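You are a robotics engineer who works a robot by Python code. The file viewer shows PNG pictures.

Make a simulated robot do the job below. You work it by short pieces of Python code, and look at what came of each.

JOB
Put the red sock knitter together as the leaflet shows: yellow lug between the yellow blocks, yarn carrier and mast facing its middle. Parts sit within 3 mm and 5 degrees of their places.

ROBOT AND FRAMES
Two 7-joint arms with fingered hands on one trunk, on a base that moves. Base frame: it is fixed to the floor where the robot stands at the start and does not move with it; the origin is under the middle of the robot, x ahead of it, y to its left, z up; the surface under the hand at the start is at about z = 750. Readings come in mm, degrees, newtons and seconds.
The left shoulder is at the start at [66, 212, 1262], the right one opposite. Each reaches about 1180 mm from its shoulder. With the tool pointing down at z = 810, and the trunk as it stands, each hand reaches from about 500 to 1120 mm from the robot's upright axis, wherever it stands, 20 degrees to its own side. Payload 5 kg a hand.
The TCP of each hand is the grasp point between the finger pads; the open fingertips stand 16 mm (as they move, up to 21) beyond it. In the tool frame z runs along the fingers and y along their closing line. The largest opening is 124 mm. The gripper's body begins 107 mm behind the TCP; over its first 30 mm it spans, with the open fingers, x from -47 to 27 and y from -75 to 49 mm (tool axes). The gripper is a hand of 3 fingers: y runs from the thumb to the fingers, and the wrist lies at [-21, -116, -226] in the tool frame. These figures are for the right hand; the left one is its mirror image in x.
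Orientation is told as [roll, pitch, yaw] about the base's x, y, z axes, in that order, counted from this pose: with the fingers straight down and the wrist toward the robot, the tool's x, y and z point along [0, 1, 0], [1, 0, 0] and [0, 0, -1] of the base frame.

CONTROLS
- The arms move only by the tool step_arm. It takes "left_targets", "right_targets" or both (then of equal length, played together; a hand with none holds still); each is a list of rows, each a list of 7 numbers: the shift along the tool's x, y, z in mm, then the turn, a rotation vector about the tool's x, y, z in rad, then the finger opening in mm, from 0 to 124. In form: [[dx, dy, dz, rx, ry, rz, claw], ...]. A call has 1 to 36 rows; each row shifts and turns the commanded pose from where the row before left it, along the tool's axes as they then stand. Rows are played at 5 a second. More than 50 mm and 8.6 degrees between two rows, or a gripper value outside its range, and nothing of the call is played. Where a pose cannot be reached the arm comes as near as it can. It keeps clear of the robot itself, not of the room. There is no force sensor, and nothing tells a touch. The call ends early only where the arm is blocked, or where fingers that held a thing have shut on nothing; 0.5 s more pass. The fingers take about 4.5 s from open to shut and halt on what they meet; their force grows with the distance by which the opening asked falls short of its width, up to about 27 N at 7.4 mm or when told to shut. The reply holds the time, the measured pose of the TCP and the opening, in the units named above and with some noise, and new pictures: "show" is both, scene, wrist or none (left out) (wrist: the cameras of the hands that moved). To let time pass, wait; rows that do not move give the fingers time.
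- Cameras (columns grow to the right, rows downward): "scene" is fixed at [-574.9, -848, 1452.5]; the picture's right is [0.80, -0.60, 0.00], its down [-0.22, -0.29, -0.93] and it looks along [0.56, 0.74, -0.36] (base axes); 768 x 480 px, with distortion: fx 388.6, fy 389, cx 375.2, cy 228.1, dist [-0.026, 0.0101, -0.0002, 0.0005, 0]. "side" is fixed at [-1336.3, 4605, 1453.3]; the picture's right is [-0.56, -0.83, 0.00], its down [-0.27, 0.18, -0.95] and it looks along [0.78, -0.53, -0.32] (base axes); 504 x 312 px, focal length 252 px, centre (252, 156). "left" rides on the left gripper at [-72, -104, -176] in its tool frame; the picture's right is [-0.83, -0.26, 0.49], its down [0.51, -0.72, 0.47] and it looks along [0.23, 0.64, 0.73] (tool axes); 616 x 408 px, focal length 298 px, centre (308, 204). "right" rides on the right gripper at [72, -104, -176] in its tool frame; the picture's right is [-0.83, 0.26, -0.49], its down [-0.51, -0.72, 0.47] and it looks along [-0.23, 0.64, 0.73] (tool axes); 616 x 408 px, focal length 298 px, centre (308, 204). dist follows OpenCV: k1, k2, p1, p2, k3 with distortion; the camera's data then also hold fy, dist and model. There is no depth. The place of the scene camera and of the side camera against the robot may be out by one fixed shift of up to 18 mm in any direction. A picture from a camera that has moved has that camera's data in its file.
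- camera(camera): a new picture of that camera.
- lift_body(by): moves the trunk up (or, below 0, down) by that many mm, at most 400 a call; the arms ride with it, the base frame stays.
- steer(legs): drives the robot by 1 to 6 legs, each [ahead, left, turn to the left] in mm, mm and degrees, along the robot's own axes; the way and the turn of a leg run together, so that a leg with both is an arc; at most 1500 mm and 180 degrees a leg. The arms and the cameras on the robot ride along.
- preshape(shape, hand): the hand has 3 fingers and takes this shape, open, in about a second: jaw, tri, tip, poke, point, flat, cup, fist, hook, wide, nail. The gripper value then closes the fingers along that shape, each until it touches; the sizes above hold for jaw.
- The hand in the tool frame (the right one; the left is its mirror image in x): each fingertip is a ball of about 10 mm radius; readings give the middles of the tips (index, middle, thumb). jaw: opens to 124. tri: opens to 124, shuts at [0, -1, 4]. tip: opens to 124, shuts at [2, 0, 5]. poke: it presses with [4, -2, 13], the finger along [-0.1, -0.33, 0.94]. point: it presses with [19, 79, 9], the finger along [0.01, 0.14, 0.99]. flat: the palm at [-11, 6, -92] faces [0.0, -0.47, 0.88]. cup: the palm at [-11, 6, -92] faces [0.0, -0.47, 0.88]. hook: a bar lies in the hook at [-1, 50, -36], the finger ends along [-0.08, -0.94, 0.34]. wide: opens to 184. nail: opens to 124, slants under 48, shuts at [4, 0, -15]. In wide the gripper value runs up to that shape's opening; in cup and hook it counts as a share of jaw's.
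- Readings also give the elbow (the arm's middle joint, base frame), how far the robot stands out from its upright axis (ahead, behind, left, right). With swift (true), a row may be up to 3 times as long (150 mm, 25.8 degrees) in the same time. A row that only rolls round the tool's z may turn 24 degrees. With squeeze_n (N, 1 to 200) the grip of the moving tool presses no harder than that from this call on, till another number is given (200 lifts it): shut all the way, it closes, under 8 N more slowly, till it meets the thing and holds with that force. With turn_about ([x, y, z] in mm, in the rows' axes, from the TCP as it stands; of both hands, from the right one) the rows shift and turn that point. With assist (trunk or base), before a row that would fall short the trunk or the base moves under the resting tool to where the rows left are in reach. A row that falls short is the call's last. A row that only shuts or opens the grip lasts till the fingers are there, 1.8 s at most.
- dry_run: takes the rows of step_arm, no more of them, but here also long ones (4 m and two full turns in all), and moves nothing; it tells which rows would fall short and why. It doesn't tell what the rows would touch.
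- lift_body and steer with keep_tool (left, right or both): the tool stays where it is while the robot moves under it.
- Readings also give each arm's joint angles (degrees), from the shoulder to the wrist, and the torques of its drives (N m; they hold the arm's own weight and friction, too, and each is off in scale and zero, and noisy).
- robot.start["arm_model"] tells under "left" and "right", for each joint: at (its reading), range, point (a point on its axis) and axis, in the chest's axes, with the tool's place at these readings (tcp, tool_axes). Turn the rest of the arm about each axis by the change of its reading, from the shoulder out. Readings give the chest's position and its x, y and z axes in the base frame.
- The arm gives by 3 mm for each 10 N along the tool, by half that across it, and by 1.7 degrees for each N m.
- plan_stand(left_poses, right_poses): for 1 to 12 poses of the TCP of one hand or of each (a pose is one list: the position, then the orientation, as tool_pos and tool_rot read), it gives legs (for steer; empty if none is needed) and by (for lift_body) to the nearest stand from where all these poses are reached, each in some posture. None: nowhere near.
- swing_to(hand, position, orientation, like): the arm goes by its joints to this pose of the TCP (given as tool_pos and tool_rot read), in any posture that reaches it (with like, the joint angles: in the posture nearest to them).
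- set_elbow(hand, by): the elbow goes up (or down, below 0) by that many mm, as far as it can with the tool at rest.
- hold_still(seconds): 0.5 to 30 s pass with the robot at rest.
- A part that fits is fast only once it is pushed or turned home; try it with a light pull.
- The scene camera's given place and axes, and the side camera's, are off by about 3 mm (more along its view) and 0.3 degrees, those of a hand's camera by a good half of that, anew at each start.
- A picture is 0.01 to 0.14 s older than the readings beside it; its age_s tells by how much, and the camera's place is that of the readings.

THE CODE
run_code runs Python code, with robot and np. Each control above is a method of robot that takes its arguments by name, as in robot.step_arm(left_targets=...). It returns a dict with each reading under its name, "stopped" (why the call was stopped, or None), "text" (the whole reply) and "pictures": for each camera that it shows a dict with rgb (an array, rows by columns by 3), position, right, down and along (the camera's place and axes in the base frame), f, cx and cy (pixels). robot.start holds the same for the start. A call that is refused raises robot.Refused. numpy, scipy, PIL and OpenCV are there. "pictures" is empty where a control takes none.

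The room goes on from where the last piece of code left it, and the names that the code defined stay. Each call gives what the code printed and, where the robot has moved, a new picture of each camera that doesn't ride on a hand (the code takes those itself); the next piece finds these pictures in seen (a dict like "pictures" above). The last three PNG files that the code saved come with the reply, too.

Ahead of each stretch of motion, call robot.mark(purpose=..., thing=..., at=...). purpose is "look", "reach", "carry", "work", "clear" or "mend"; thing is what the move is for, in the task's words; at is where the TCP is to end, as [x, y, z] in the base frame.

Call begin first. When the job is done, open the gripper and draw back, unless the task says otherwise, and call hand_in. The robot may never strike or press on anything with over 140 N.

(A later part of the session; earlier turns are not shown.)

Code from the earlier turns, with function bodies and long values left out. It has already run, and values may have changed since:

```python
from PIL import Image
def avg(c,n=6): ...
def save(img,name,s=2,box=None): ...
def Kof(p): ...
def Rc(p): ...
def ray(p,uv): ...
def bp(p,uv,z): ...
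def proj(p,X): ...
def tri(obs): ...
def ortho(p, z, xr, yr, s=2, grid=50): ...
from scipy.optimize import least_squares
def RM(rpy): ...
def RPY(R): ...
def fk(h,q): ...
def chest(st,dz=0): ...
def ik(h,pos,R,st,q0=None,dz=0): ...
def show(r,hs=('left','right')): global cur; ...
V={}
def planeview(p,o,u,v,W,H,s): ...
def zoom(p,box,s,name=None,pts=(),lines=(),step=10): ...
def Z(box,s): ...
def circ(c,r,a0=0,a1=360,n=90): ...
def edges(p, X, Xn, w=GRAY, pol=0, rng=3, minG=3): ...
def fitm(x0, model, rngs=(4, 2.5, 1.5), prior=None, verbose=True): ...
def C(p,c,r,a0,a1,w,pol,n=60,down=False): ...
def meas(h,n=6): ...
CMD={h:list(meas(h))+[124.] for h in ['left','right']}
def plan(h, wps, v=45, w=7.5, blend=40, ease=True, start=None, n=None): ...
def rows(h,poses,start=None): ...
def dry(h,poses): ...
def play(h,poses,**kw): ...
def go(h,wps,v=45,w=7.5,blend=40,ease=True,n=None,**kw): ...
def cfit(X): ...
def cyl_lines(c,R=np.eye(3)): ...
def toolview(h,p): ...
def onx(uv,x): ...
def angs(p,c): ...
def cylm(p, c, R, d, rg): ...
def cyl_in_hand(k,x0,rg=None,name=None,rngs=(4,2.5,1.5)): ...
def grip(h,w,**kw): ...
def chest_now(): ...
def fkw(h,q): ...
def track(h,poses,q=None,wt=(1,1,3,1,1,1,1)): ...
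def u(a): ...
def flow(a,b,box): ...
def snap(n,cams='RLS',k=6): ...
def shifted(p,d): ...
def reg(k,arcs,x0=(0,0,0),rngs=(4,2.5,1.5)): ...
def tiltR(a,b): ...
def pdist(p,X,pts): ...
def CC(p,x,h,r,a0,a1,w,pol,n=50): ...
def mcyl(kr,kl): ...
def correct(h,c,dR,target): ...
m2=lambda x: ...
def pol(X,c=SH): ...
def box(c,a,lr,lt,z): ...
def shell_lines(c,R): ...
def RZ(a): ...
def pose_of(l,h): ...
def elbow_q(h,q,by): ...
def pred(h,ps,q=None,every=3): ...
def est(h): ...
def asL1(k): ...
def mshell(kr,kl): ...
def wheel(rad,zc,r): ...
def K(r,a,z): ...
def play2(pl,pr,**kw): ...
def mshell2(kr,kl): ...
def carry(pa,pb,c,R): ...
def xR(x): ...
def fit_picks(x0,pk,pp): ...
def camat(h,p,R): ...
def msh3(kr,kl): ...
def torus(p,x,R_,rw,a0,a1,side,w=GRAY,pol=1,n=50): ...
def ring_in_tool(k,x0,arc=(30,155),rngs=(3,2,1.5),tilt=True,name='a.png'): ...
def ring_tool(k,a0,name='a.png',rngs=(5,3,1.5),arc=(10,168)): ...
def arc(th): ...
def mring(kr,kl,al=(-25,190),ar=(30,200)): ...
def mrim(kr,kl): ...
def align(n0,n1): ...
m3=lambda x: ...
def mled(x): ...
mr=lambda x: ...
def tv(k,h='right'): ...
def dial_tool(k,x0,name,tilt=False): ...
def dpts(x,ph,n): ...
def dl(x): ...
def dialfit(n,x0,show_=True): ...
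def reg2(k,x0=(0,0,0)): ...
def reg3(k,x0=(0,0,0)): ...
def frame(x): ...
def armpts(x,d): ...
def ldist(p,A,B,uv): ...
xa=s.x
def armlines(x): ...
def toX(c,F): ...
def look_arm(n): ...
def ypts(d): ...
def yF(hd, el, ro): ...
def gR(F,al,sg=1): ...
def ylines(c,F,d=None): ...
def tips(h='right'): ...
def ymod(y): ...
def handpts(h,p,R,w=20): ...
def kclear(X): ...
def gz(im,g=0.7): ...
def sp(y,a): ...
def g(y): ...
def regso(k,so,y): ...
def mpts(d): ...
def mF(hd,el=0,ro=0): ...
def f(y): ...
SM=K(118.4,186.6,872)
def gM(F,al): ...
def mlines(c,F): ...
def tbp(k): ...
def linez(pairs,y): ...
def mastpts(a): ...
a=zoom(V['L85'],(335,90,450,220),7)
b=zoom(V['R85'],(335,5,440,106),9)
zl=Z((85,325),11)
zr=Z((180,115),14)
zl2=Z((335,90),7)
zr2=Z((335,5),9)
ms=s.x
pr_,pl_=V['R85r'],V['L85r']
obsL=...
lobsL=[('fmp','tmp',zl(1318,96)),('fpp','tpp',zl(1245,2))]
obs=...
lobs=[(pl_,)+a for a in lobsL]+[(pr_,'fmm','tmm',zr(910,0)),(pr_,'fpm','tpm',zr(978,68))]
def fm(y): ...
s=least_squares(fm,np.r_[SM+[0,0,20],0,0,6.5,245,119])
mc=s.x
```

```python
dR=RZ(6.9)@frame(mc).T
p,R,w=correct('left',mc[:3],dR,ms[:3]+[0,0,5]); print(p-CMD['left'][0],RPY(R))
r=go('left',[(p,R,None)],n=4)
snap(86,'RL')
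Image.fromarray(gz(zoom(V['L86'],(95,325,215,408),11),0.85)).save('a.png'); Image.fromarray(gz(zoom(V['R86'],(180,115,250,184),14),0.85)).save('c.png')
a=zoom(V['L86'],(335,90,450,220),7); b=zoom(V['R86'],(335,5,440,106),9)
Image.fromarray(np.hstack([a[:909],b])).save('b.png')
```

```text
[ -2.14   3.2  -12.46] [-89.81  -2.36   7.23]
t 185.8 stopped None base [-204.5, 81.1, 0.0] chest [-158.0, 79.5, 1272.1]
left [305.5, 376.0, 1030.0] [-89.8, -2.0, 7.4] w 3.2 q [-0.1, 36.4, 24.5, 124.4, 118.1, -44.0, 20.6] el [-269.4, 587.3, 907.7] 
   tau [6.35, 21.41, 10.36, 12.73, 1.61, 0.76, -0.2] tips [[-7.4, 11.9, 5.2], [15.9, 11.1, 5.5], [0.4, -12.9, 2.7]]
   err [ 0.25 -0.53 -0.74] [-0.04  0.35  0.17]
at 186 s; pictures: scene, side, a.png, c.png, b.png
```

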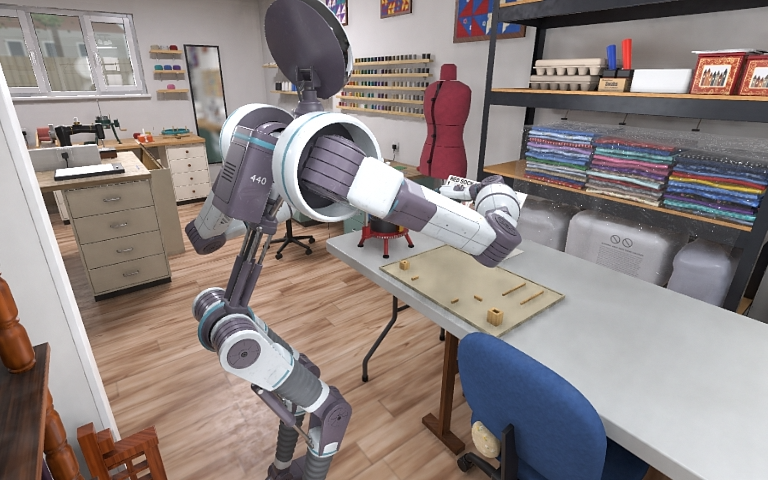

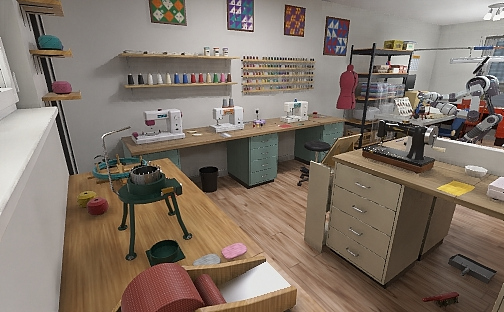

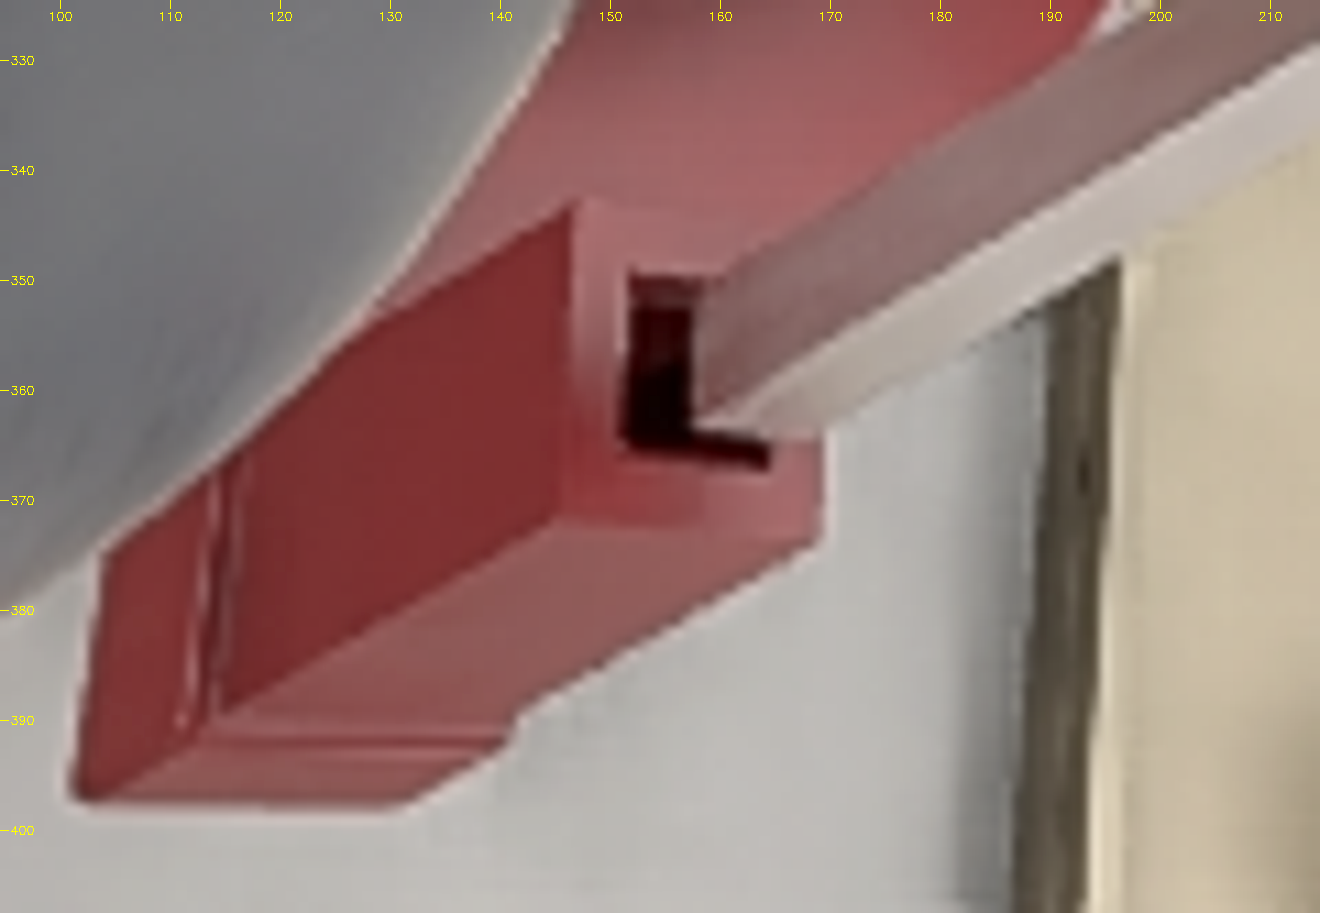

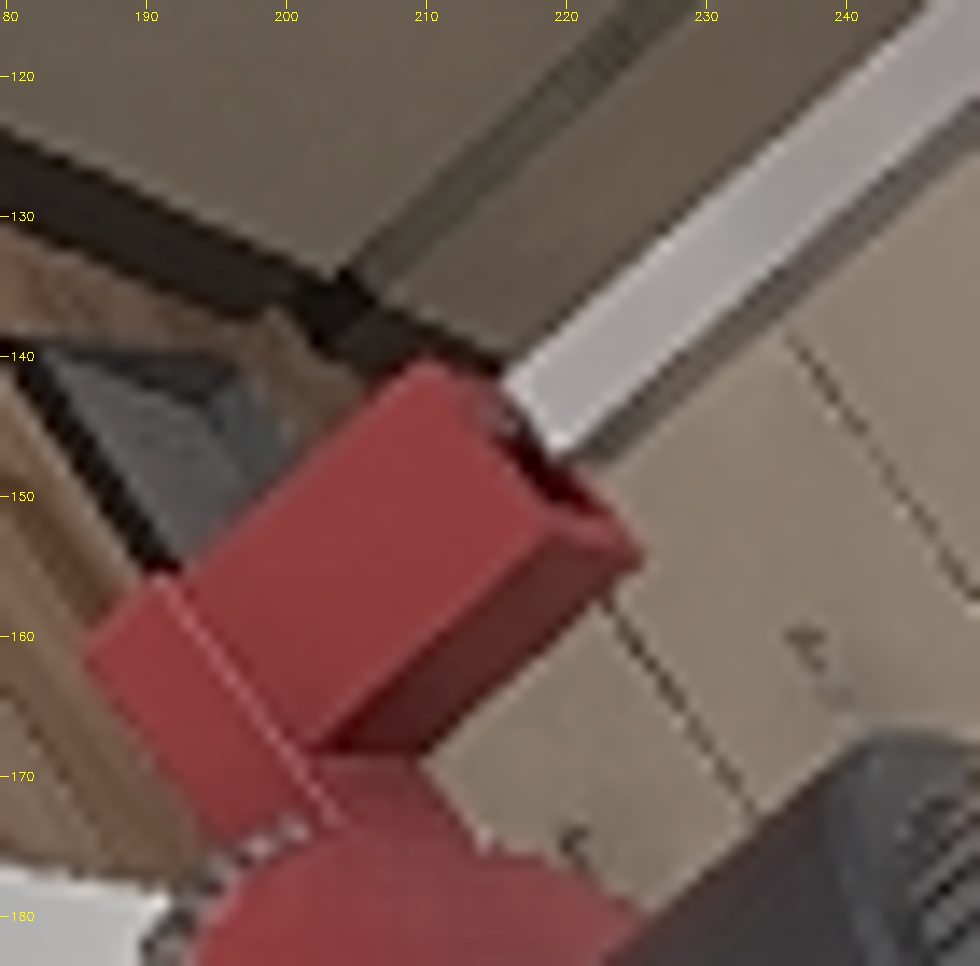

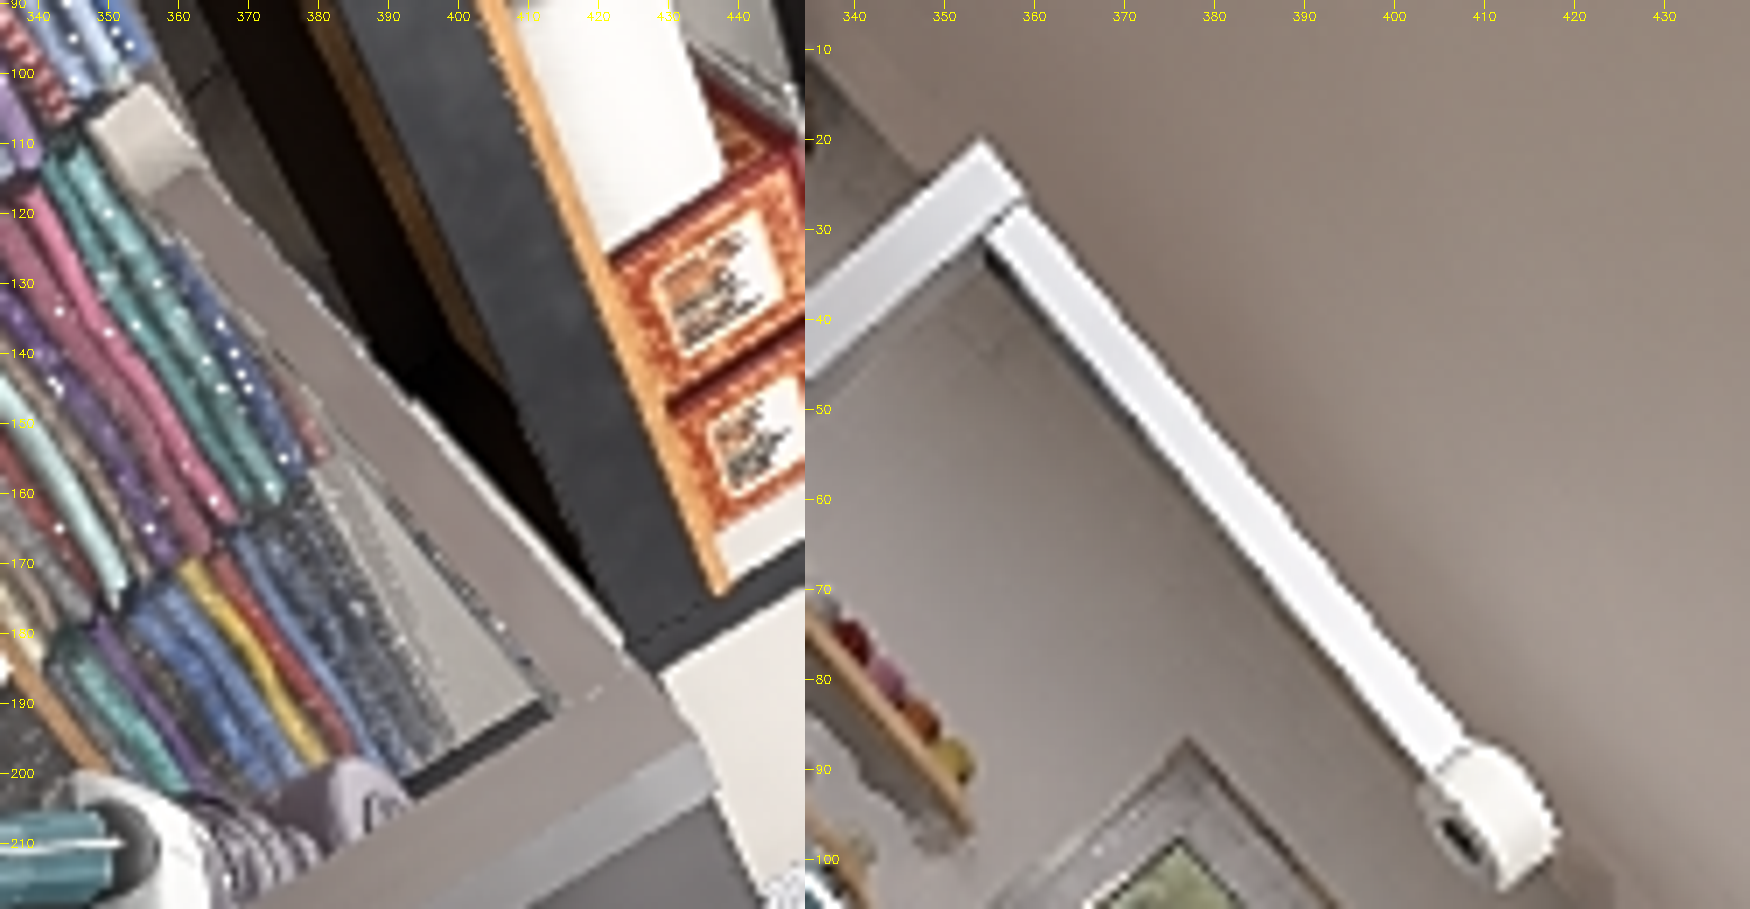

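```python
zl=Z((95,325),11)
pl_=regso('L86',[((-1,1,0),zl(558,518)),((-1,-1,0),zl(820,542)),((1,1,0),zl(576,198)),((-1,1,1),zl(215,718))],ms)
pr_=regso('R86',[((-1,-1,0),zr(416,361)),((1,-1,0),zr(555,544)),((1,1,0),zr(647,562)),((1,-1,1),zr(312,749)),((1,1,1),zr(414,761)),((-1,-1,1),zr(179,574))],ms)
obsL=[('fmp',zl(691,429)),('fpp',zl(699,288)),('fmm',zl(800,443)),('tmp',zl2(697,738)),('tpp',zl2(636,665)),('tmm',zl2(718,795)),('eye',zl2(148,141))]
lobsL=[('fmp','tmp',zl(1318,40)),('fpp','tpp',zl(1150,3))]
obs=[(pl_,)+a for a in obsL]+[(pr_,'fmm',zr(500,381)),(pr_,'fpm',zr(557,457)),(pr_,'fpp',zr(600,467)),(pr_,'tmm',zr2(981-805,138)),(pr_,'tpm',zr2(1026-805,195)),(pr_,'eye',zr2(1490-805,812))]
lobs=[(pl_,)+a for a in lobsL]+[(pr_,'fmm','tmm',zr(926,0)),(pr_,'fpm','tpm',zr(978,92))]
s=least_squares(fm,mc); print(s.x,s.fun.round(1)); mc=s.x; print('rel',mc[:3]-ms[:3])
```

```text
L86 [-0.37  1.61  0.26] 0.3624094104718215
R86 [-0.72 -0.21 -0.47] 0.25555079728213526
[303.67 369.56 880.37  -0.3    0.55   6.25 247.61 118.28] [-0.2 -0.2 -0.4  0.   0.3 -0.3  0.  -0.2  0.  -0.1  0.  -0.4 -0.2  0.3
  0.  -0.  -0.1 -0.   0.1  0.3 -0.2 -0.2 -0.4 -0.4 -0.2  0.3 -0.3 -0.2
 -0.2  0.3]
rel [-1.14 -1.36  4.14]
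at 186 s; pictures: none, as the robot has not moved
```

```python
p,R,w=correct('left',mc[:3],RZ(6.7)@frame(mc).T,ms[:3]+[0.1,0.2,3.5]); print(p-CMD['left'][0],RPY(R))
r=play('left',[(p,R,0.),(p+[0,0,-1.5],R,0.),(p+[0,0,-4],R,0.),(p+[0,0,-6.5],R,0.),(p+[0,0,-9],R,0.)])
snap(87,'RL')
Image.fromarray(gz(zoom(V['L87'],(95,325,215,408),11),0.85)).save('a.png'); Image.fromarray(gz(zoom(V['R87'],(180,115,250,184),14),0.85)).save('c.png')
```

```text
[-0.26  0.78 -0.6 ] [-89.58  -2.94   7.67]
t 187.1 stopped None base [-204.5, 81.1, 0.0] chest [-158.0, 79.4, 1272.1]
left [304.8, 376.5, 1021.7] [-89.8, -3.1, 7.9] w 3.1 q [0.0, 34.8, 24.3, 123.8, 118.2, -44.6, 18.2] el [-275.1, 574.1, 900.5] 
   tau [5.92, 21.26, 9.58, 12.03, 1.33, 0.81, -0.19] tips [[-7.4, 11.9, 5.2], [15.9, 11.1, 5.5], [0.4, -12.9, 2.7]]
   err [-0.19 -0.81  0.56] [-0.2  -0.19  0.22]
at 187 s; pictures: scene, side, a.png, c.png
```

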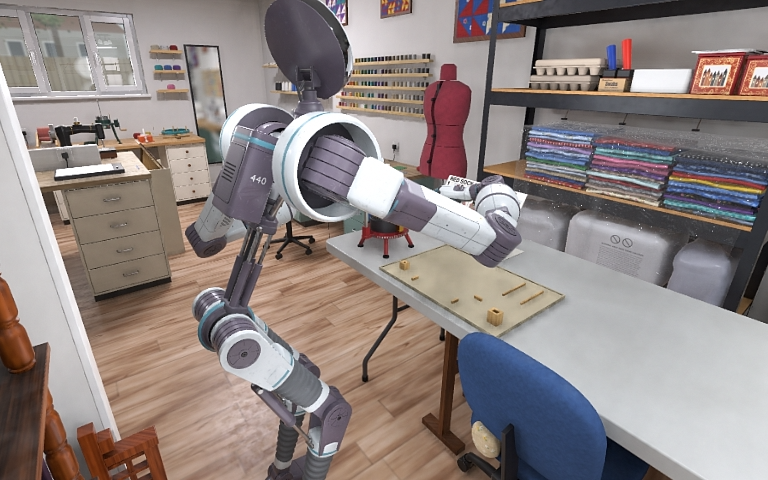

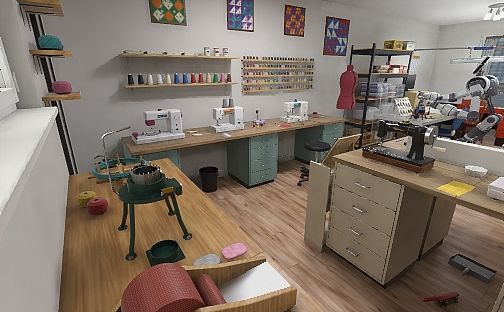

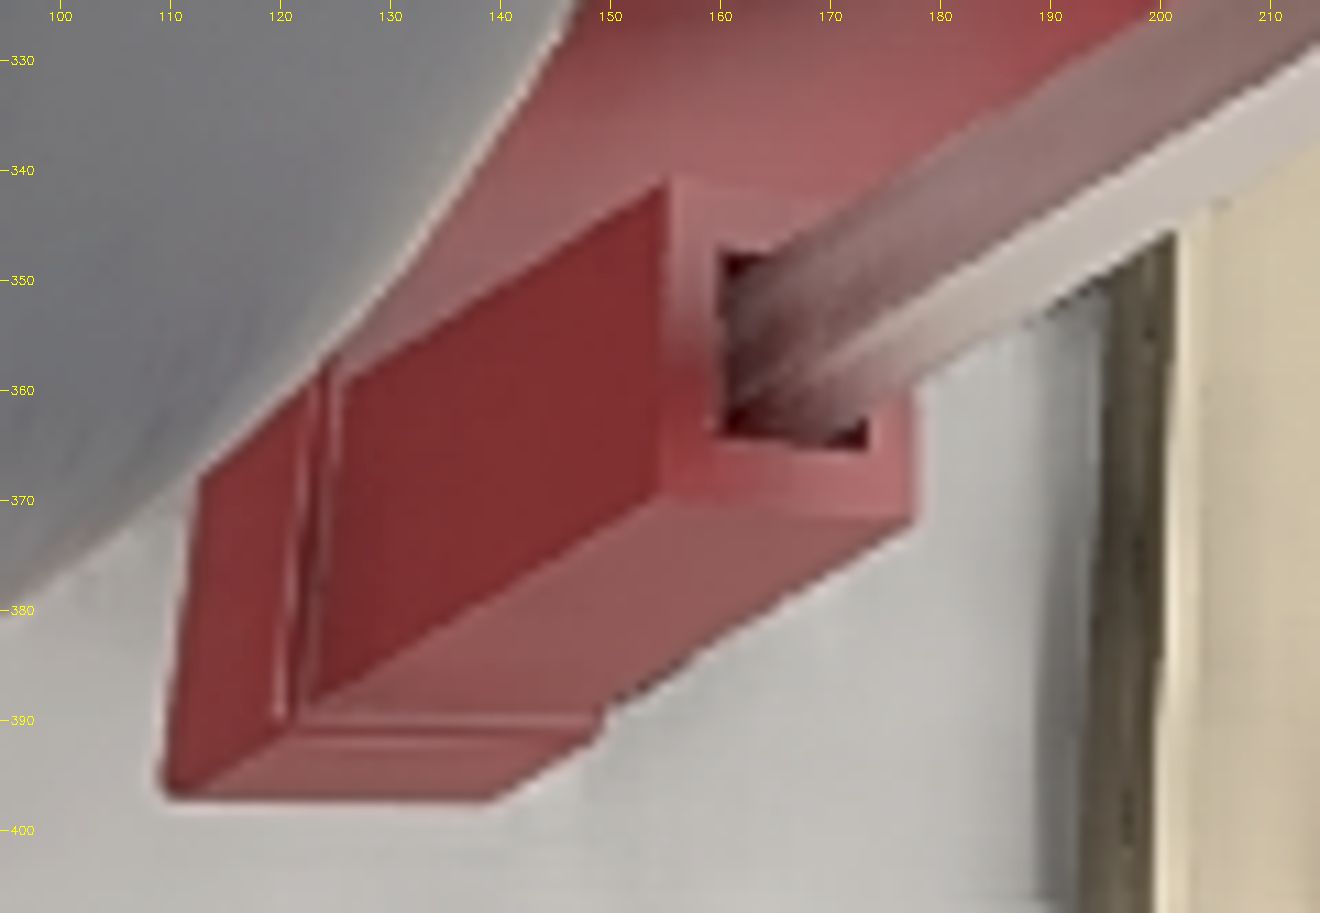

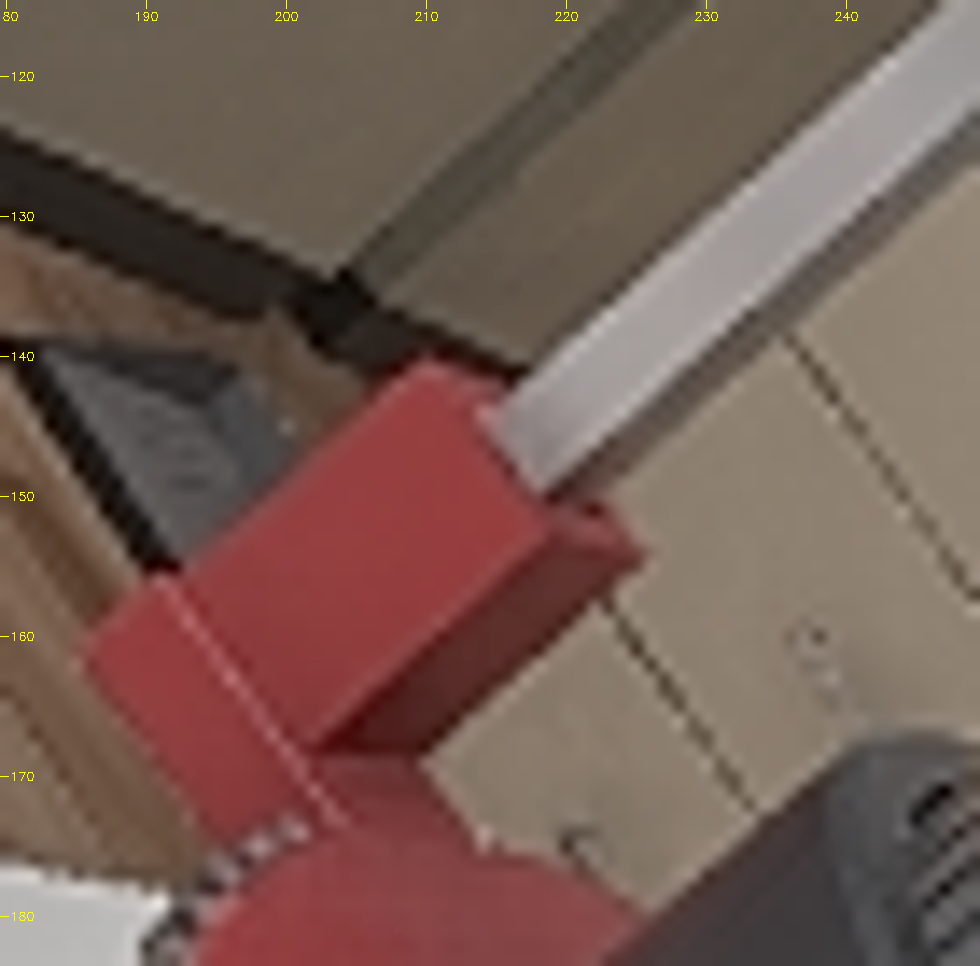

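```python
p=CMD['left'][0].copy()
r=go('left',[(p+[0,0.2,-12],None,None)],v=4,ease=False)
if r['left_tool_pos'][2]-CMD['left'][0][2]<3:
    r=go('left',[(p+[0,0.2,-31],None,None)],v=4,ease=False)
snap(88,'RL')
Image.fromarray(gz(zoom(V['L88'],(115,300,250,400),10),0.85)).save('a.png'); Image.fromarray(gz(zoom(V['R88'],(180,15,440,290),4),0.85)).save('c.png')
print('in-hand',flow('L87','L88',(400,180,440,220)))
```

```text
t 188.3 stopped None base [-204.5, 81.1, 0.0] chest [-158.0, 79.4, 1272.1]
left [304.4, 376.3, 1008.7] [-89.8, -3.0, 8.0] w 2.6 q [0.1, 33.8, 23.8, 122.7, 118.3, -45.3, 16.6] el [-272.1, 565.7, 897.0] 
   tau [6.44, 21.19, 9.58, 12.39, 1.42, 0.84, -0.05] tips [[-7.4, 11.9, 5.2], [15.9, 11.1, 5.5], [0.0, -13.2, 3.6]]
   err [-0.59 -1.21 -0.44] [-0.21 -0.09  0.32]
t 189.7 stopped None base [-204.5, 81.1, 0.0] chest [-158.4, 79.1, 1272.0]
left [305.9, 377.2, 992.4] [-89.7, -3.2, 7.9] w 2.6 q [0.1, 33.2, 22.8, 121.1, 119.2, -45.8, 13.9] el [-273.6, 566.0, 893.0] 
   tau [3.9, 19.9, 8.63, 10.45, 0.54, 0.53, -0.32] tips [[-7.4, 11.9, 5.2], [15.9, 11.1, 5.5], [0.0, -13.2, 3.6]]
   err [ 0.91 -0.31  2.26] [-0.08 -0.27  0.22]
in-hand ((-1.3116210215187536, -17.28563215278232), 0.07095499879643802)
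at 190 s; pictures: scene, side, a.png, c.png
```

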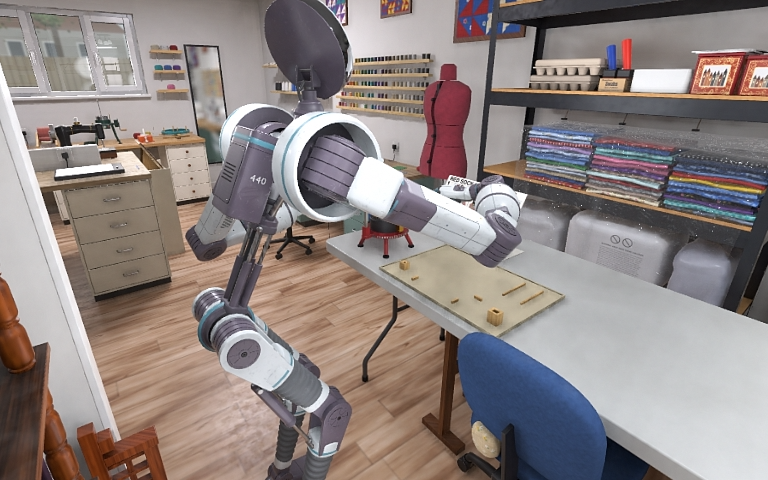

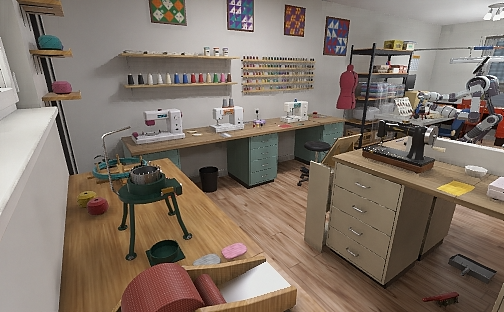

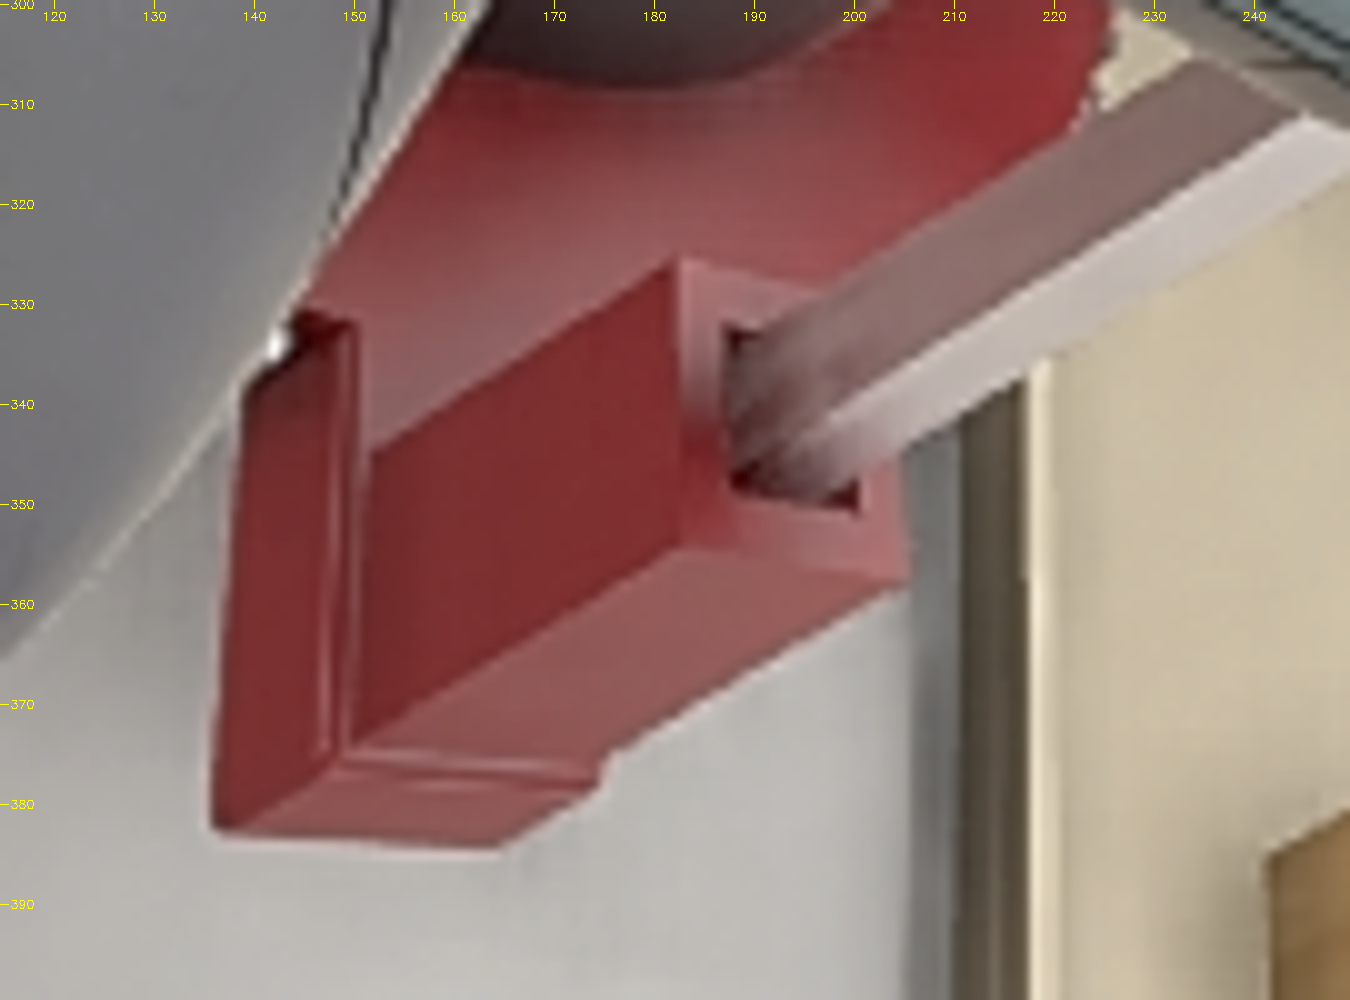

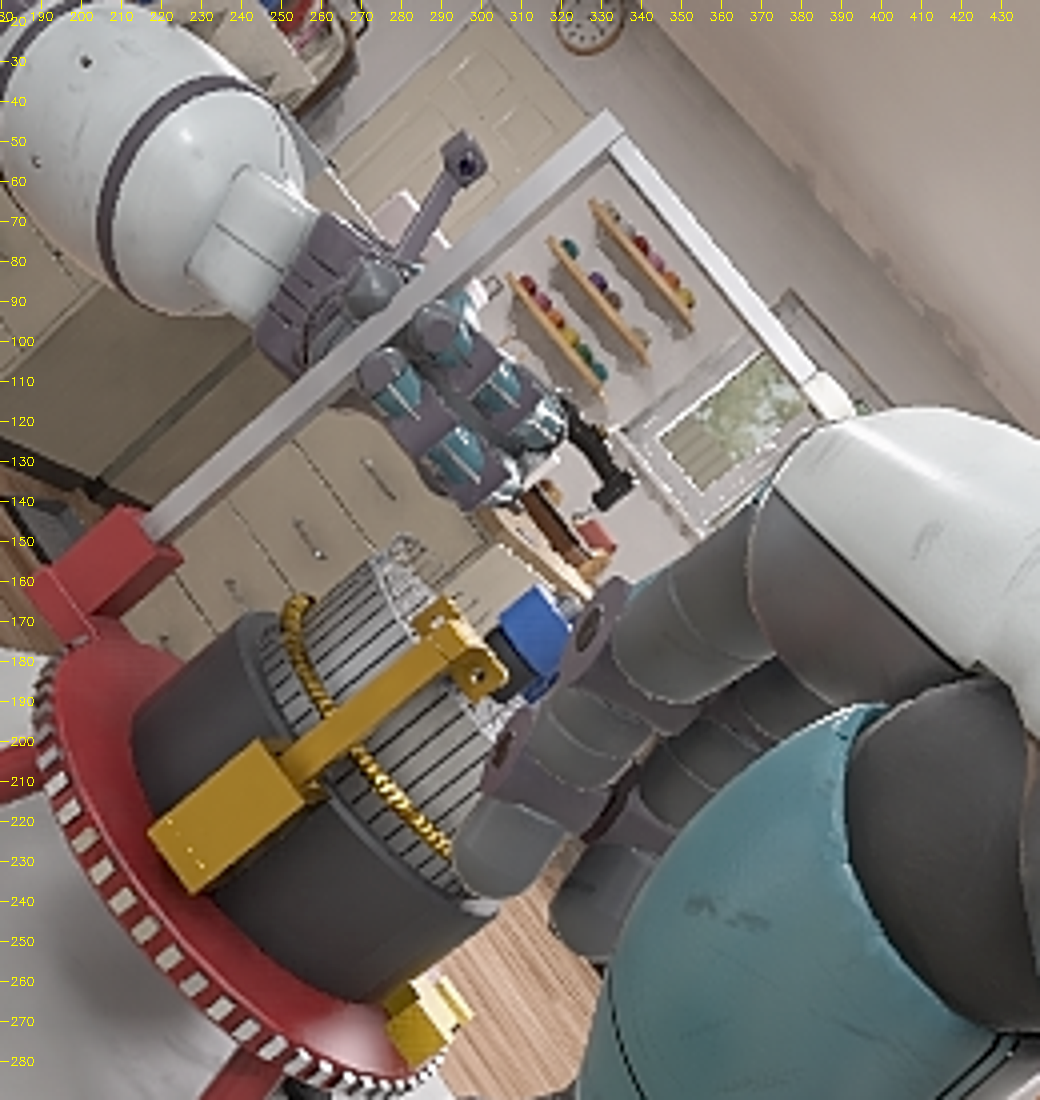

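```python
print(flow('R86','R88',(184,140,214,180)))
a=zoom(V['L88'],(335,90,450,220),7); b=zoom(V['R88'],(305,30,410,131),9)
Image.fromarray(np.hstack([a[:909],b])).save('b.png')
pr_=dict(V['R86r'],rgb=V['R88']['rgb'])
def mlines2(y):
    P={k:y[:3]+frame(y)@np.array(v) for k,v in mpts([10,y[6],y[7],y[6]-4]).items()}
    return [np.array([P[k] for k in ['fmm','fpm','tpm','tmm','fmm']]),np.array([y[:3]+frame(y)@[0,0,y[6]-4],P['eye']])]
ideal=np.r_[ms[:3]-[0,0,ms[5]],0,0,6.5,mc[6:]]
zoom(pr_,(180,30,410,185),6,'a.png',lines=mlines2(ideal))
```

```text
((-0.29132399327514946, 0.08893941185356269), 0.902657033020111)
at 190 s; pictures: b.png, a.png
```

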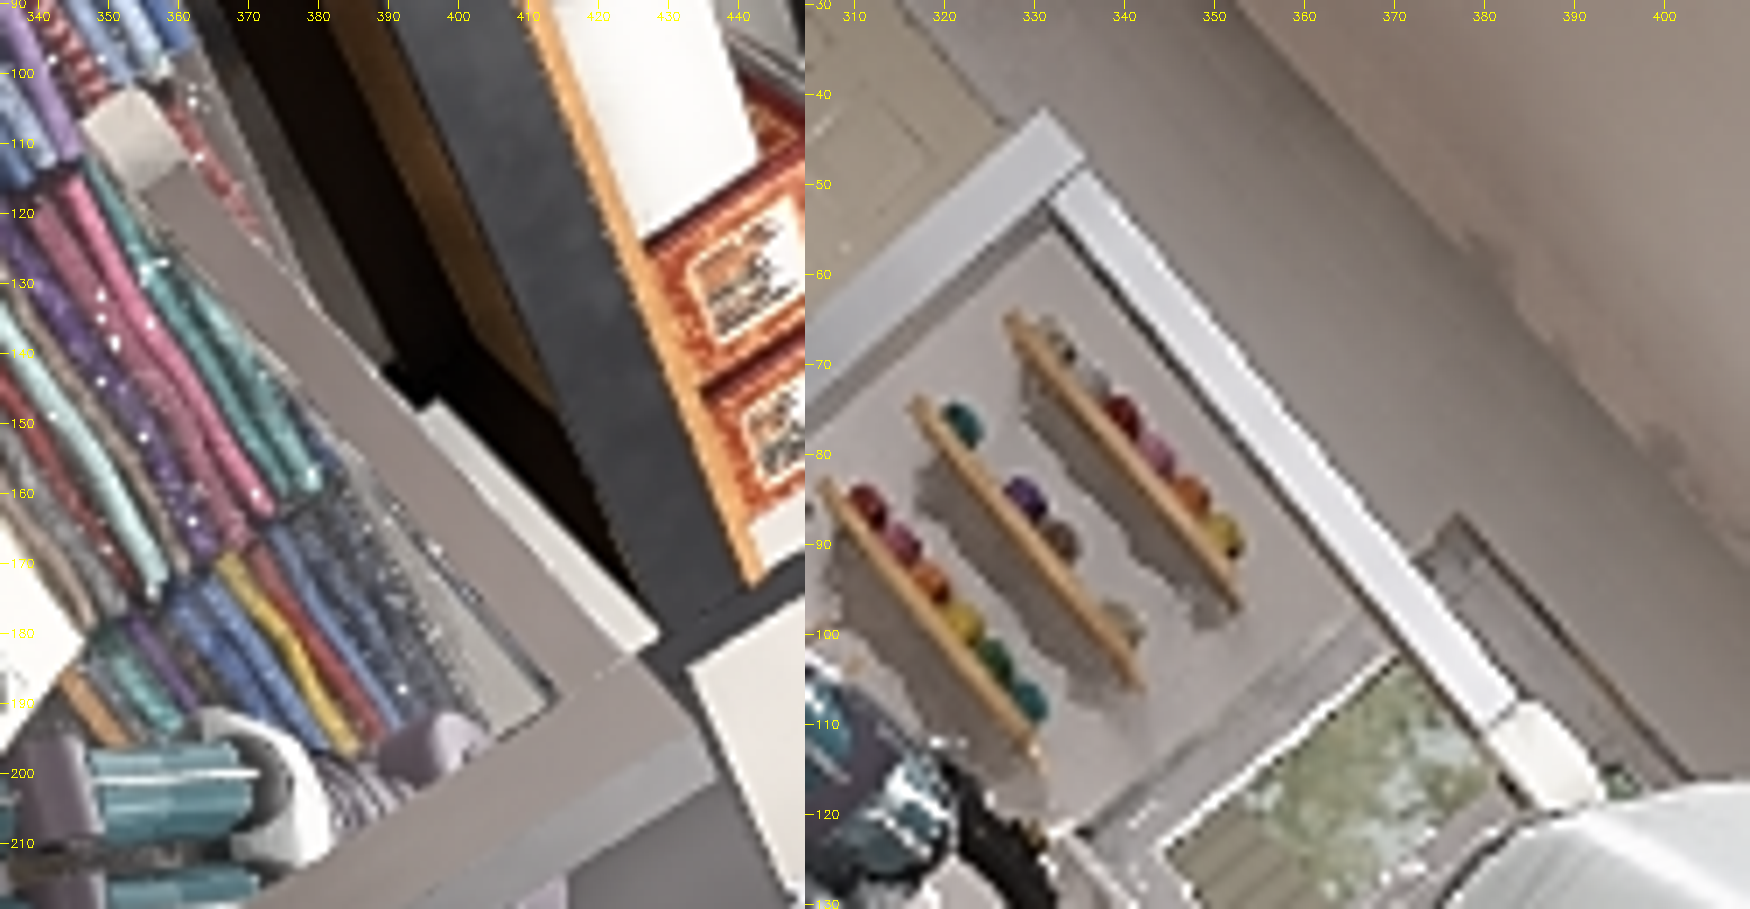

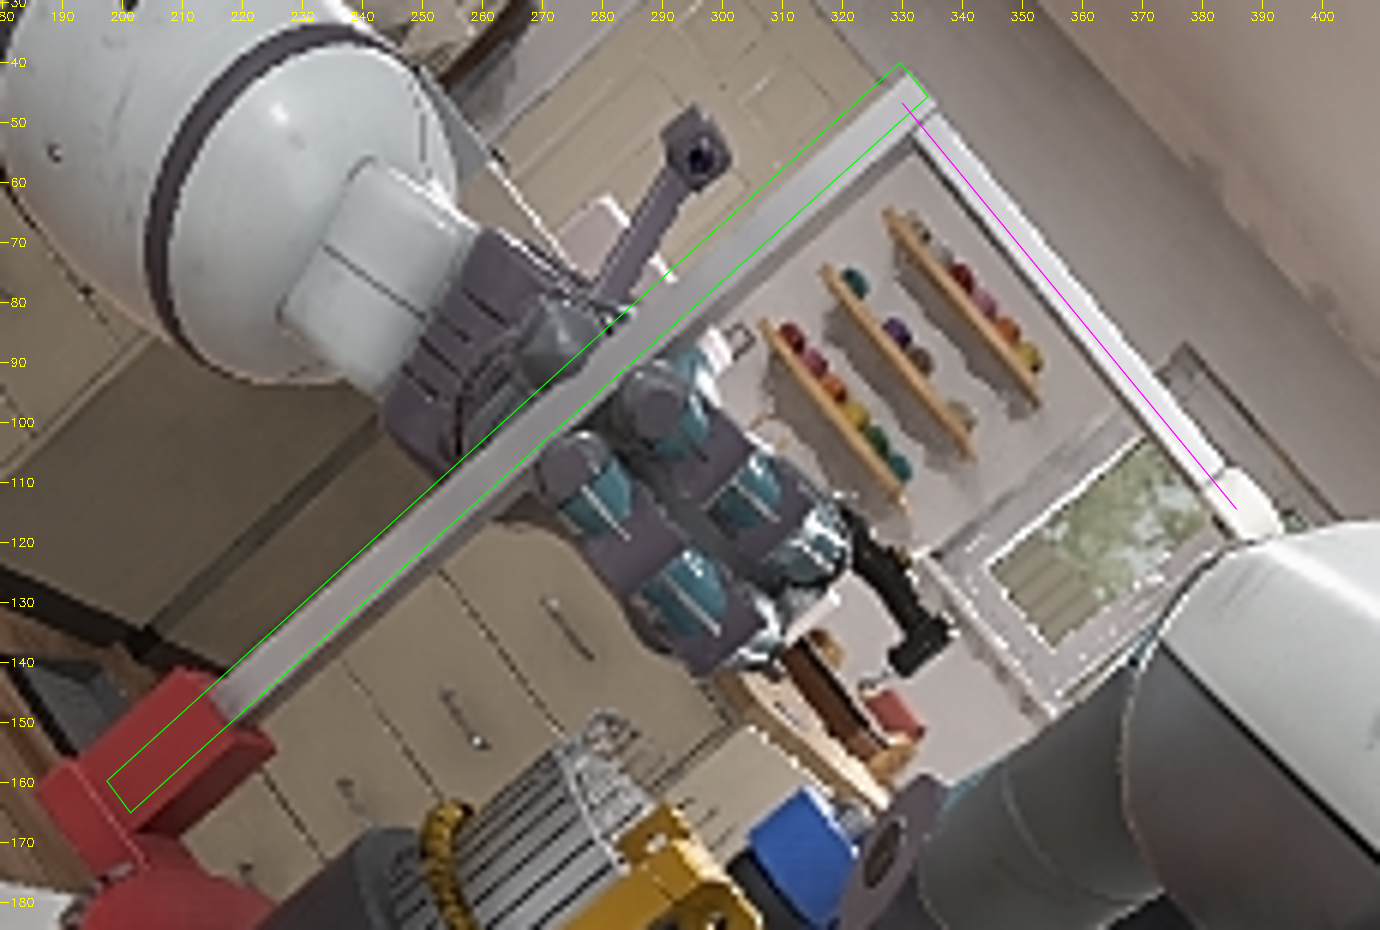

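```python
robot.mark(purpose='clear',thing='mast',at=[340,600,1010])
p,R,_=CMD['left']; st=(p+[0.4,0,1.5],R,34.)
psL=plan('left',[(st[0]-R[:,2]*80+[0,0,6],None,40),((340,600,1010),(-62,0,3),52)],start=list(st),v=30,blend=30)
psR=plan('right',[((540,70,975),None,52)],n=len(psL))
pred('left',psL,every=4); pred('right',psR,every=20); print([round(kclear(handpts('left',a[0],a[1],40))) for a in psL])
r=play('left',[(st[0],R,0.),st,st,st],squeeze_n=200)
assert r['left_width']>22
r=play2(psL,psR)
snap(89,'RLS',10)
save(V['R89']['rgb'],'a.png',2); save(V['L89']['rgb'],'b.png',2)
```

```text
3 tcp [298. 463. 999.] q [ -0.  36.  31. 114. 125. -54.  12.] el [-274.  588.  912.] wr [155. 672. 980.] margin 30 err 0.0
7 tcp [ 331.  573. 1008.] q [  1.  52.  35. 104. 120. -63.  10.] el [-225.  682.  999.] wr [ 201.  781. 1074.] margin 40 err 0.0
9 tcp [ 340.  600. 1010.] q [  2.  56.  35. 100. 119. -65.   8.] el [-211.  700. 1023.] wr [ 213.  803. 1097.] margin 44 err 0.0
9 tcp [540.  70. 975.] q [ 85.  29. -56.  71. 130. -84. -98.] el [ 244. -338. 1063.] wr [ 634. -131. 1100.] margin 31 err 0.0
[28, 31, 42, 54, 48, 53, 69, 87, 101, 107]
t 191.8 stopped None base [-204.5, 81.1, 0.0] chest [-158.0, 79.4, 1271.9]
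left [306.4, 378.1, 993.3] [-89.7, -3.2, 7.9] w 31.7 q [0.1, 33.3, 22.9, 121.3, 119.1, -45.7, 14.1] el [-277.3, 569.7, 894.4] 
   tau [5.29, 20.74, 10.69, 12.56, 1.15, 0.68, -0.27] tips [[-7.5, 27.0, 5.1], [16.0, 27.6, 5.4], [0.2, -27.9, 3.8]]
   err [1.01 0.59 1.66] [-0.08 -0.27  0.22]
t 194.3 stopped None base [-204.5, 81.1, 0.0] chest [-157.8, 79.5, 1272.1]
left [341.4, 599.2, 1011.3] [-62.0, -0.1, 2.9] w 50.5 q [2.3, 56.0, 34.9, 100.6, 118.7, -64.8, 8.4] el [-207.8, 698.0, 1020.2] 
   tau [9.92, 32.5, 16.05, 8.23, 1.55, 0.89, -0.1] tips [[-8.0, 36.0, 5.0], [14.8, 35.5, 5.1], [0.1, -37.7, 4.2]]
right [538.2, 71.4, 975.7] [-19.8, -31.8, 129.6] w 50.8 q [84.3, 29.1, -55.0, 71.9, 128.9, -83.8, -97.3] el [244.7, -338.9, 1061.5] 
   tau [42.64, 8.19, 14.9, 9.37, 2.53, 0.79, 0.67] tips [[11.5, 34.8, 4.8], [-12.4, 34.7, 5.7], [-0.4, -35.8, 2.7]]
   err left [ 1.4 -0.8  1.3] [ 0.01 -0.1  -0.1 ]
   err right [-1.8  1.4  0.7] [-0.26  0.   -0.29]
at 194 s; pictures: scene, side, a.png, b.png
```

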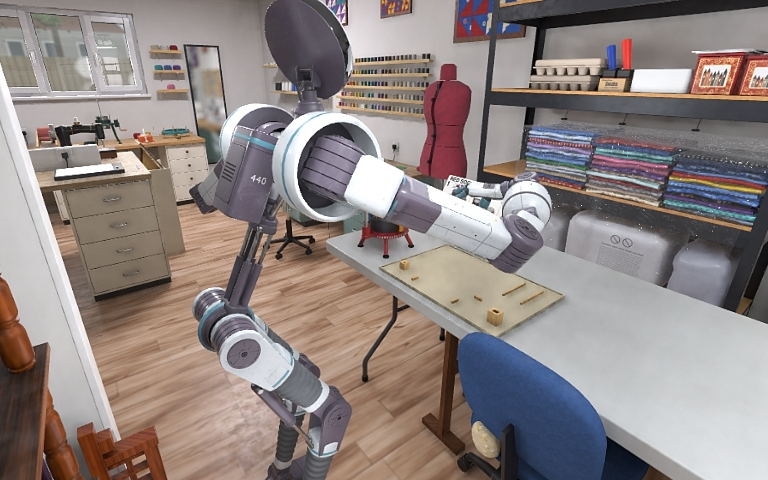

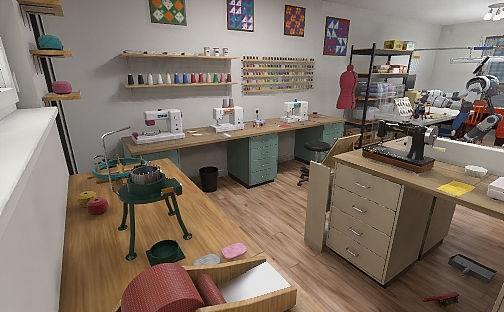

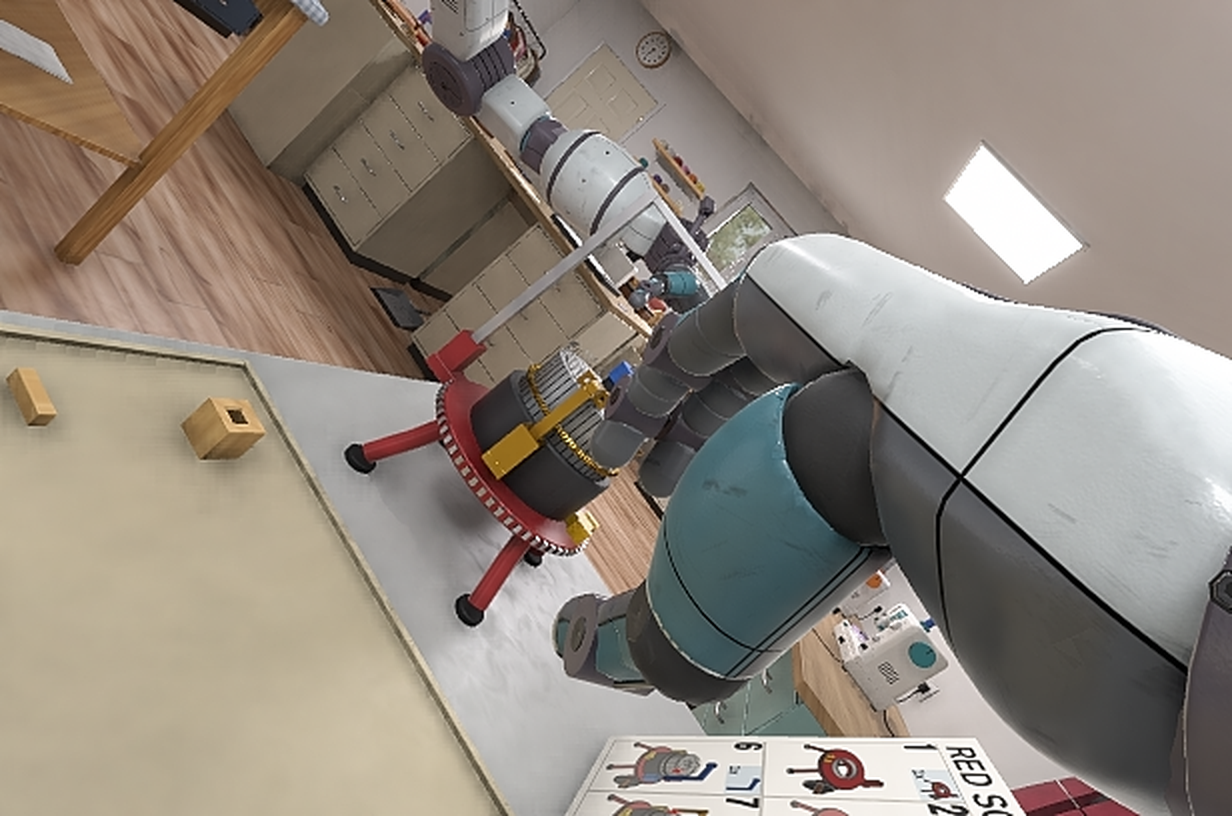

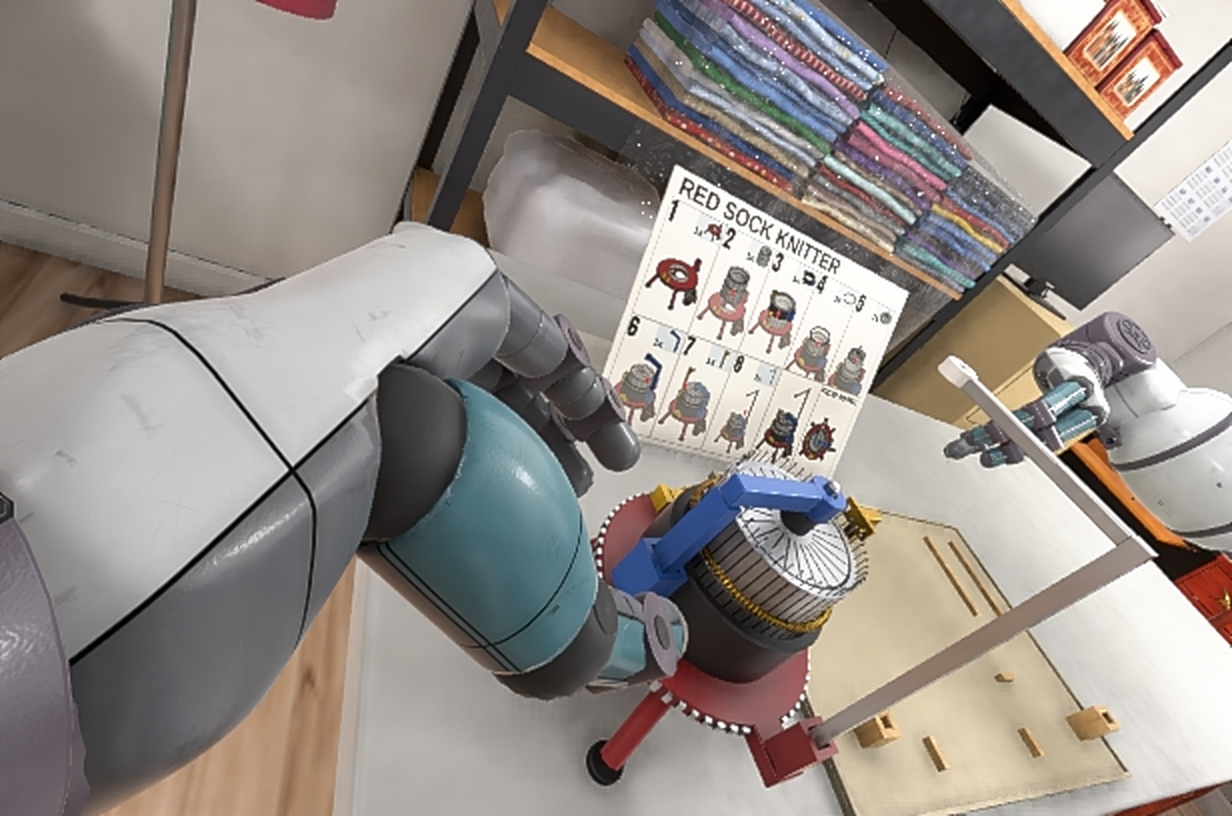

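```python
reg('L89',[(20,70),(140,170),(200,220)],x0=(0,0,1.5))
idl=np.r_[K(118.4,186.6,837.5),0,0,6.5,mc[6:]]
def mboth(y):
    P={k:y[:3]+frame(y)@np.array(v) for k,v in mpts([10,y[6],y[7],y[6]-4]).items()}
    return [np.array([P[k] for k in ['fmp','fpp','tpp','tmp','fmp']]),np.array([y[:3]+frame(y)@[0,0,y[6]-4],P['eye']])]
zoom(V['L89r'],(290,165,600,400),4,'a.png',lines=mboth(idl)+ylines(K(81,276.5,852),RZ(96.5))[1:2]+armlines(np.r_[415.8,469,856.6,0,0,96.4,xa[6:]])[1:],step=20)
zoom(V['R89'],(200,85,375,290),5,'b.png')
Image.fromarray(gz(zoom(V['R75'],(15,305,115,390),10))).save('c.png')
```

```text
fit [0.61, -1.02, -0.03] [(40, 0.11), (40, 0.13), (40, 0.13)]
at 194 s; pictures: a.png, b.png, c.png
```

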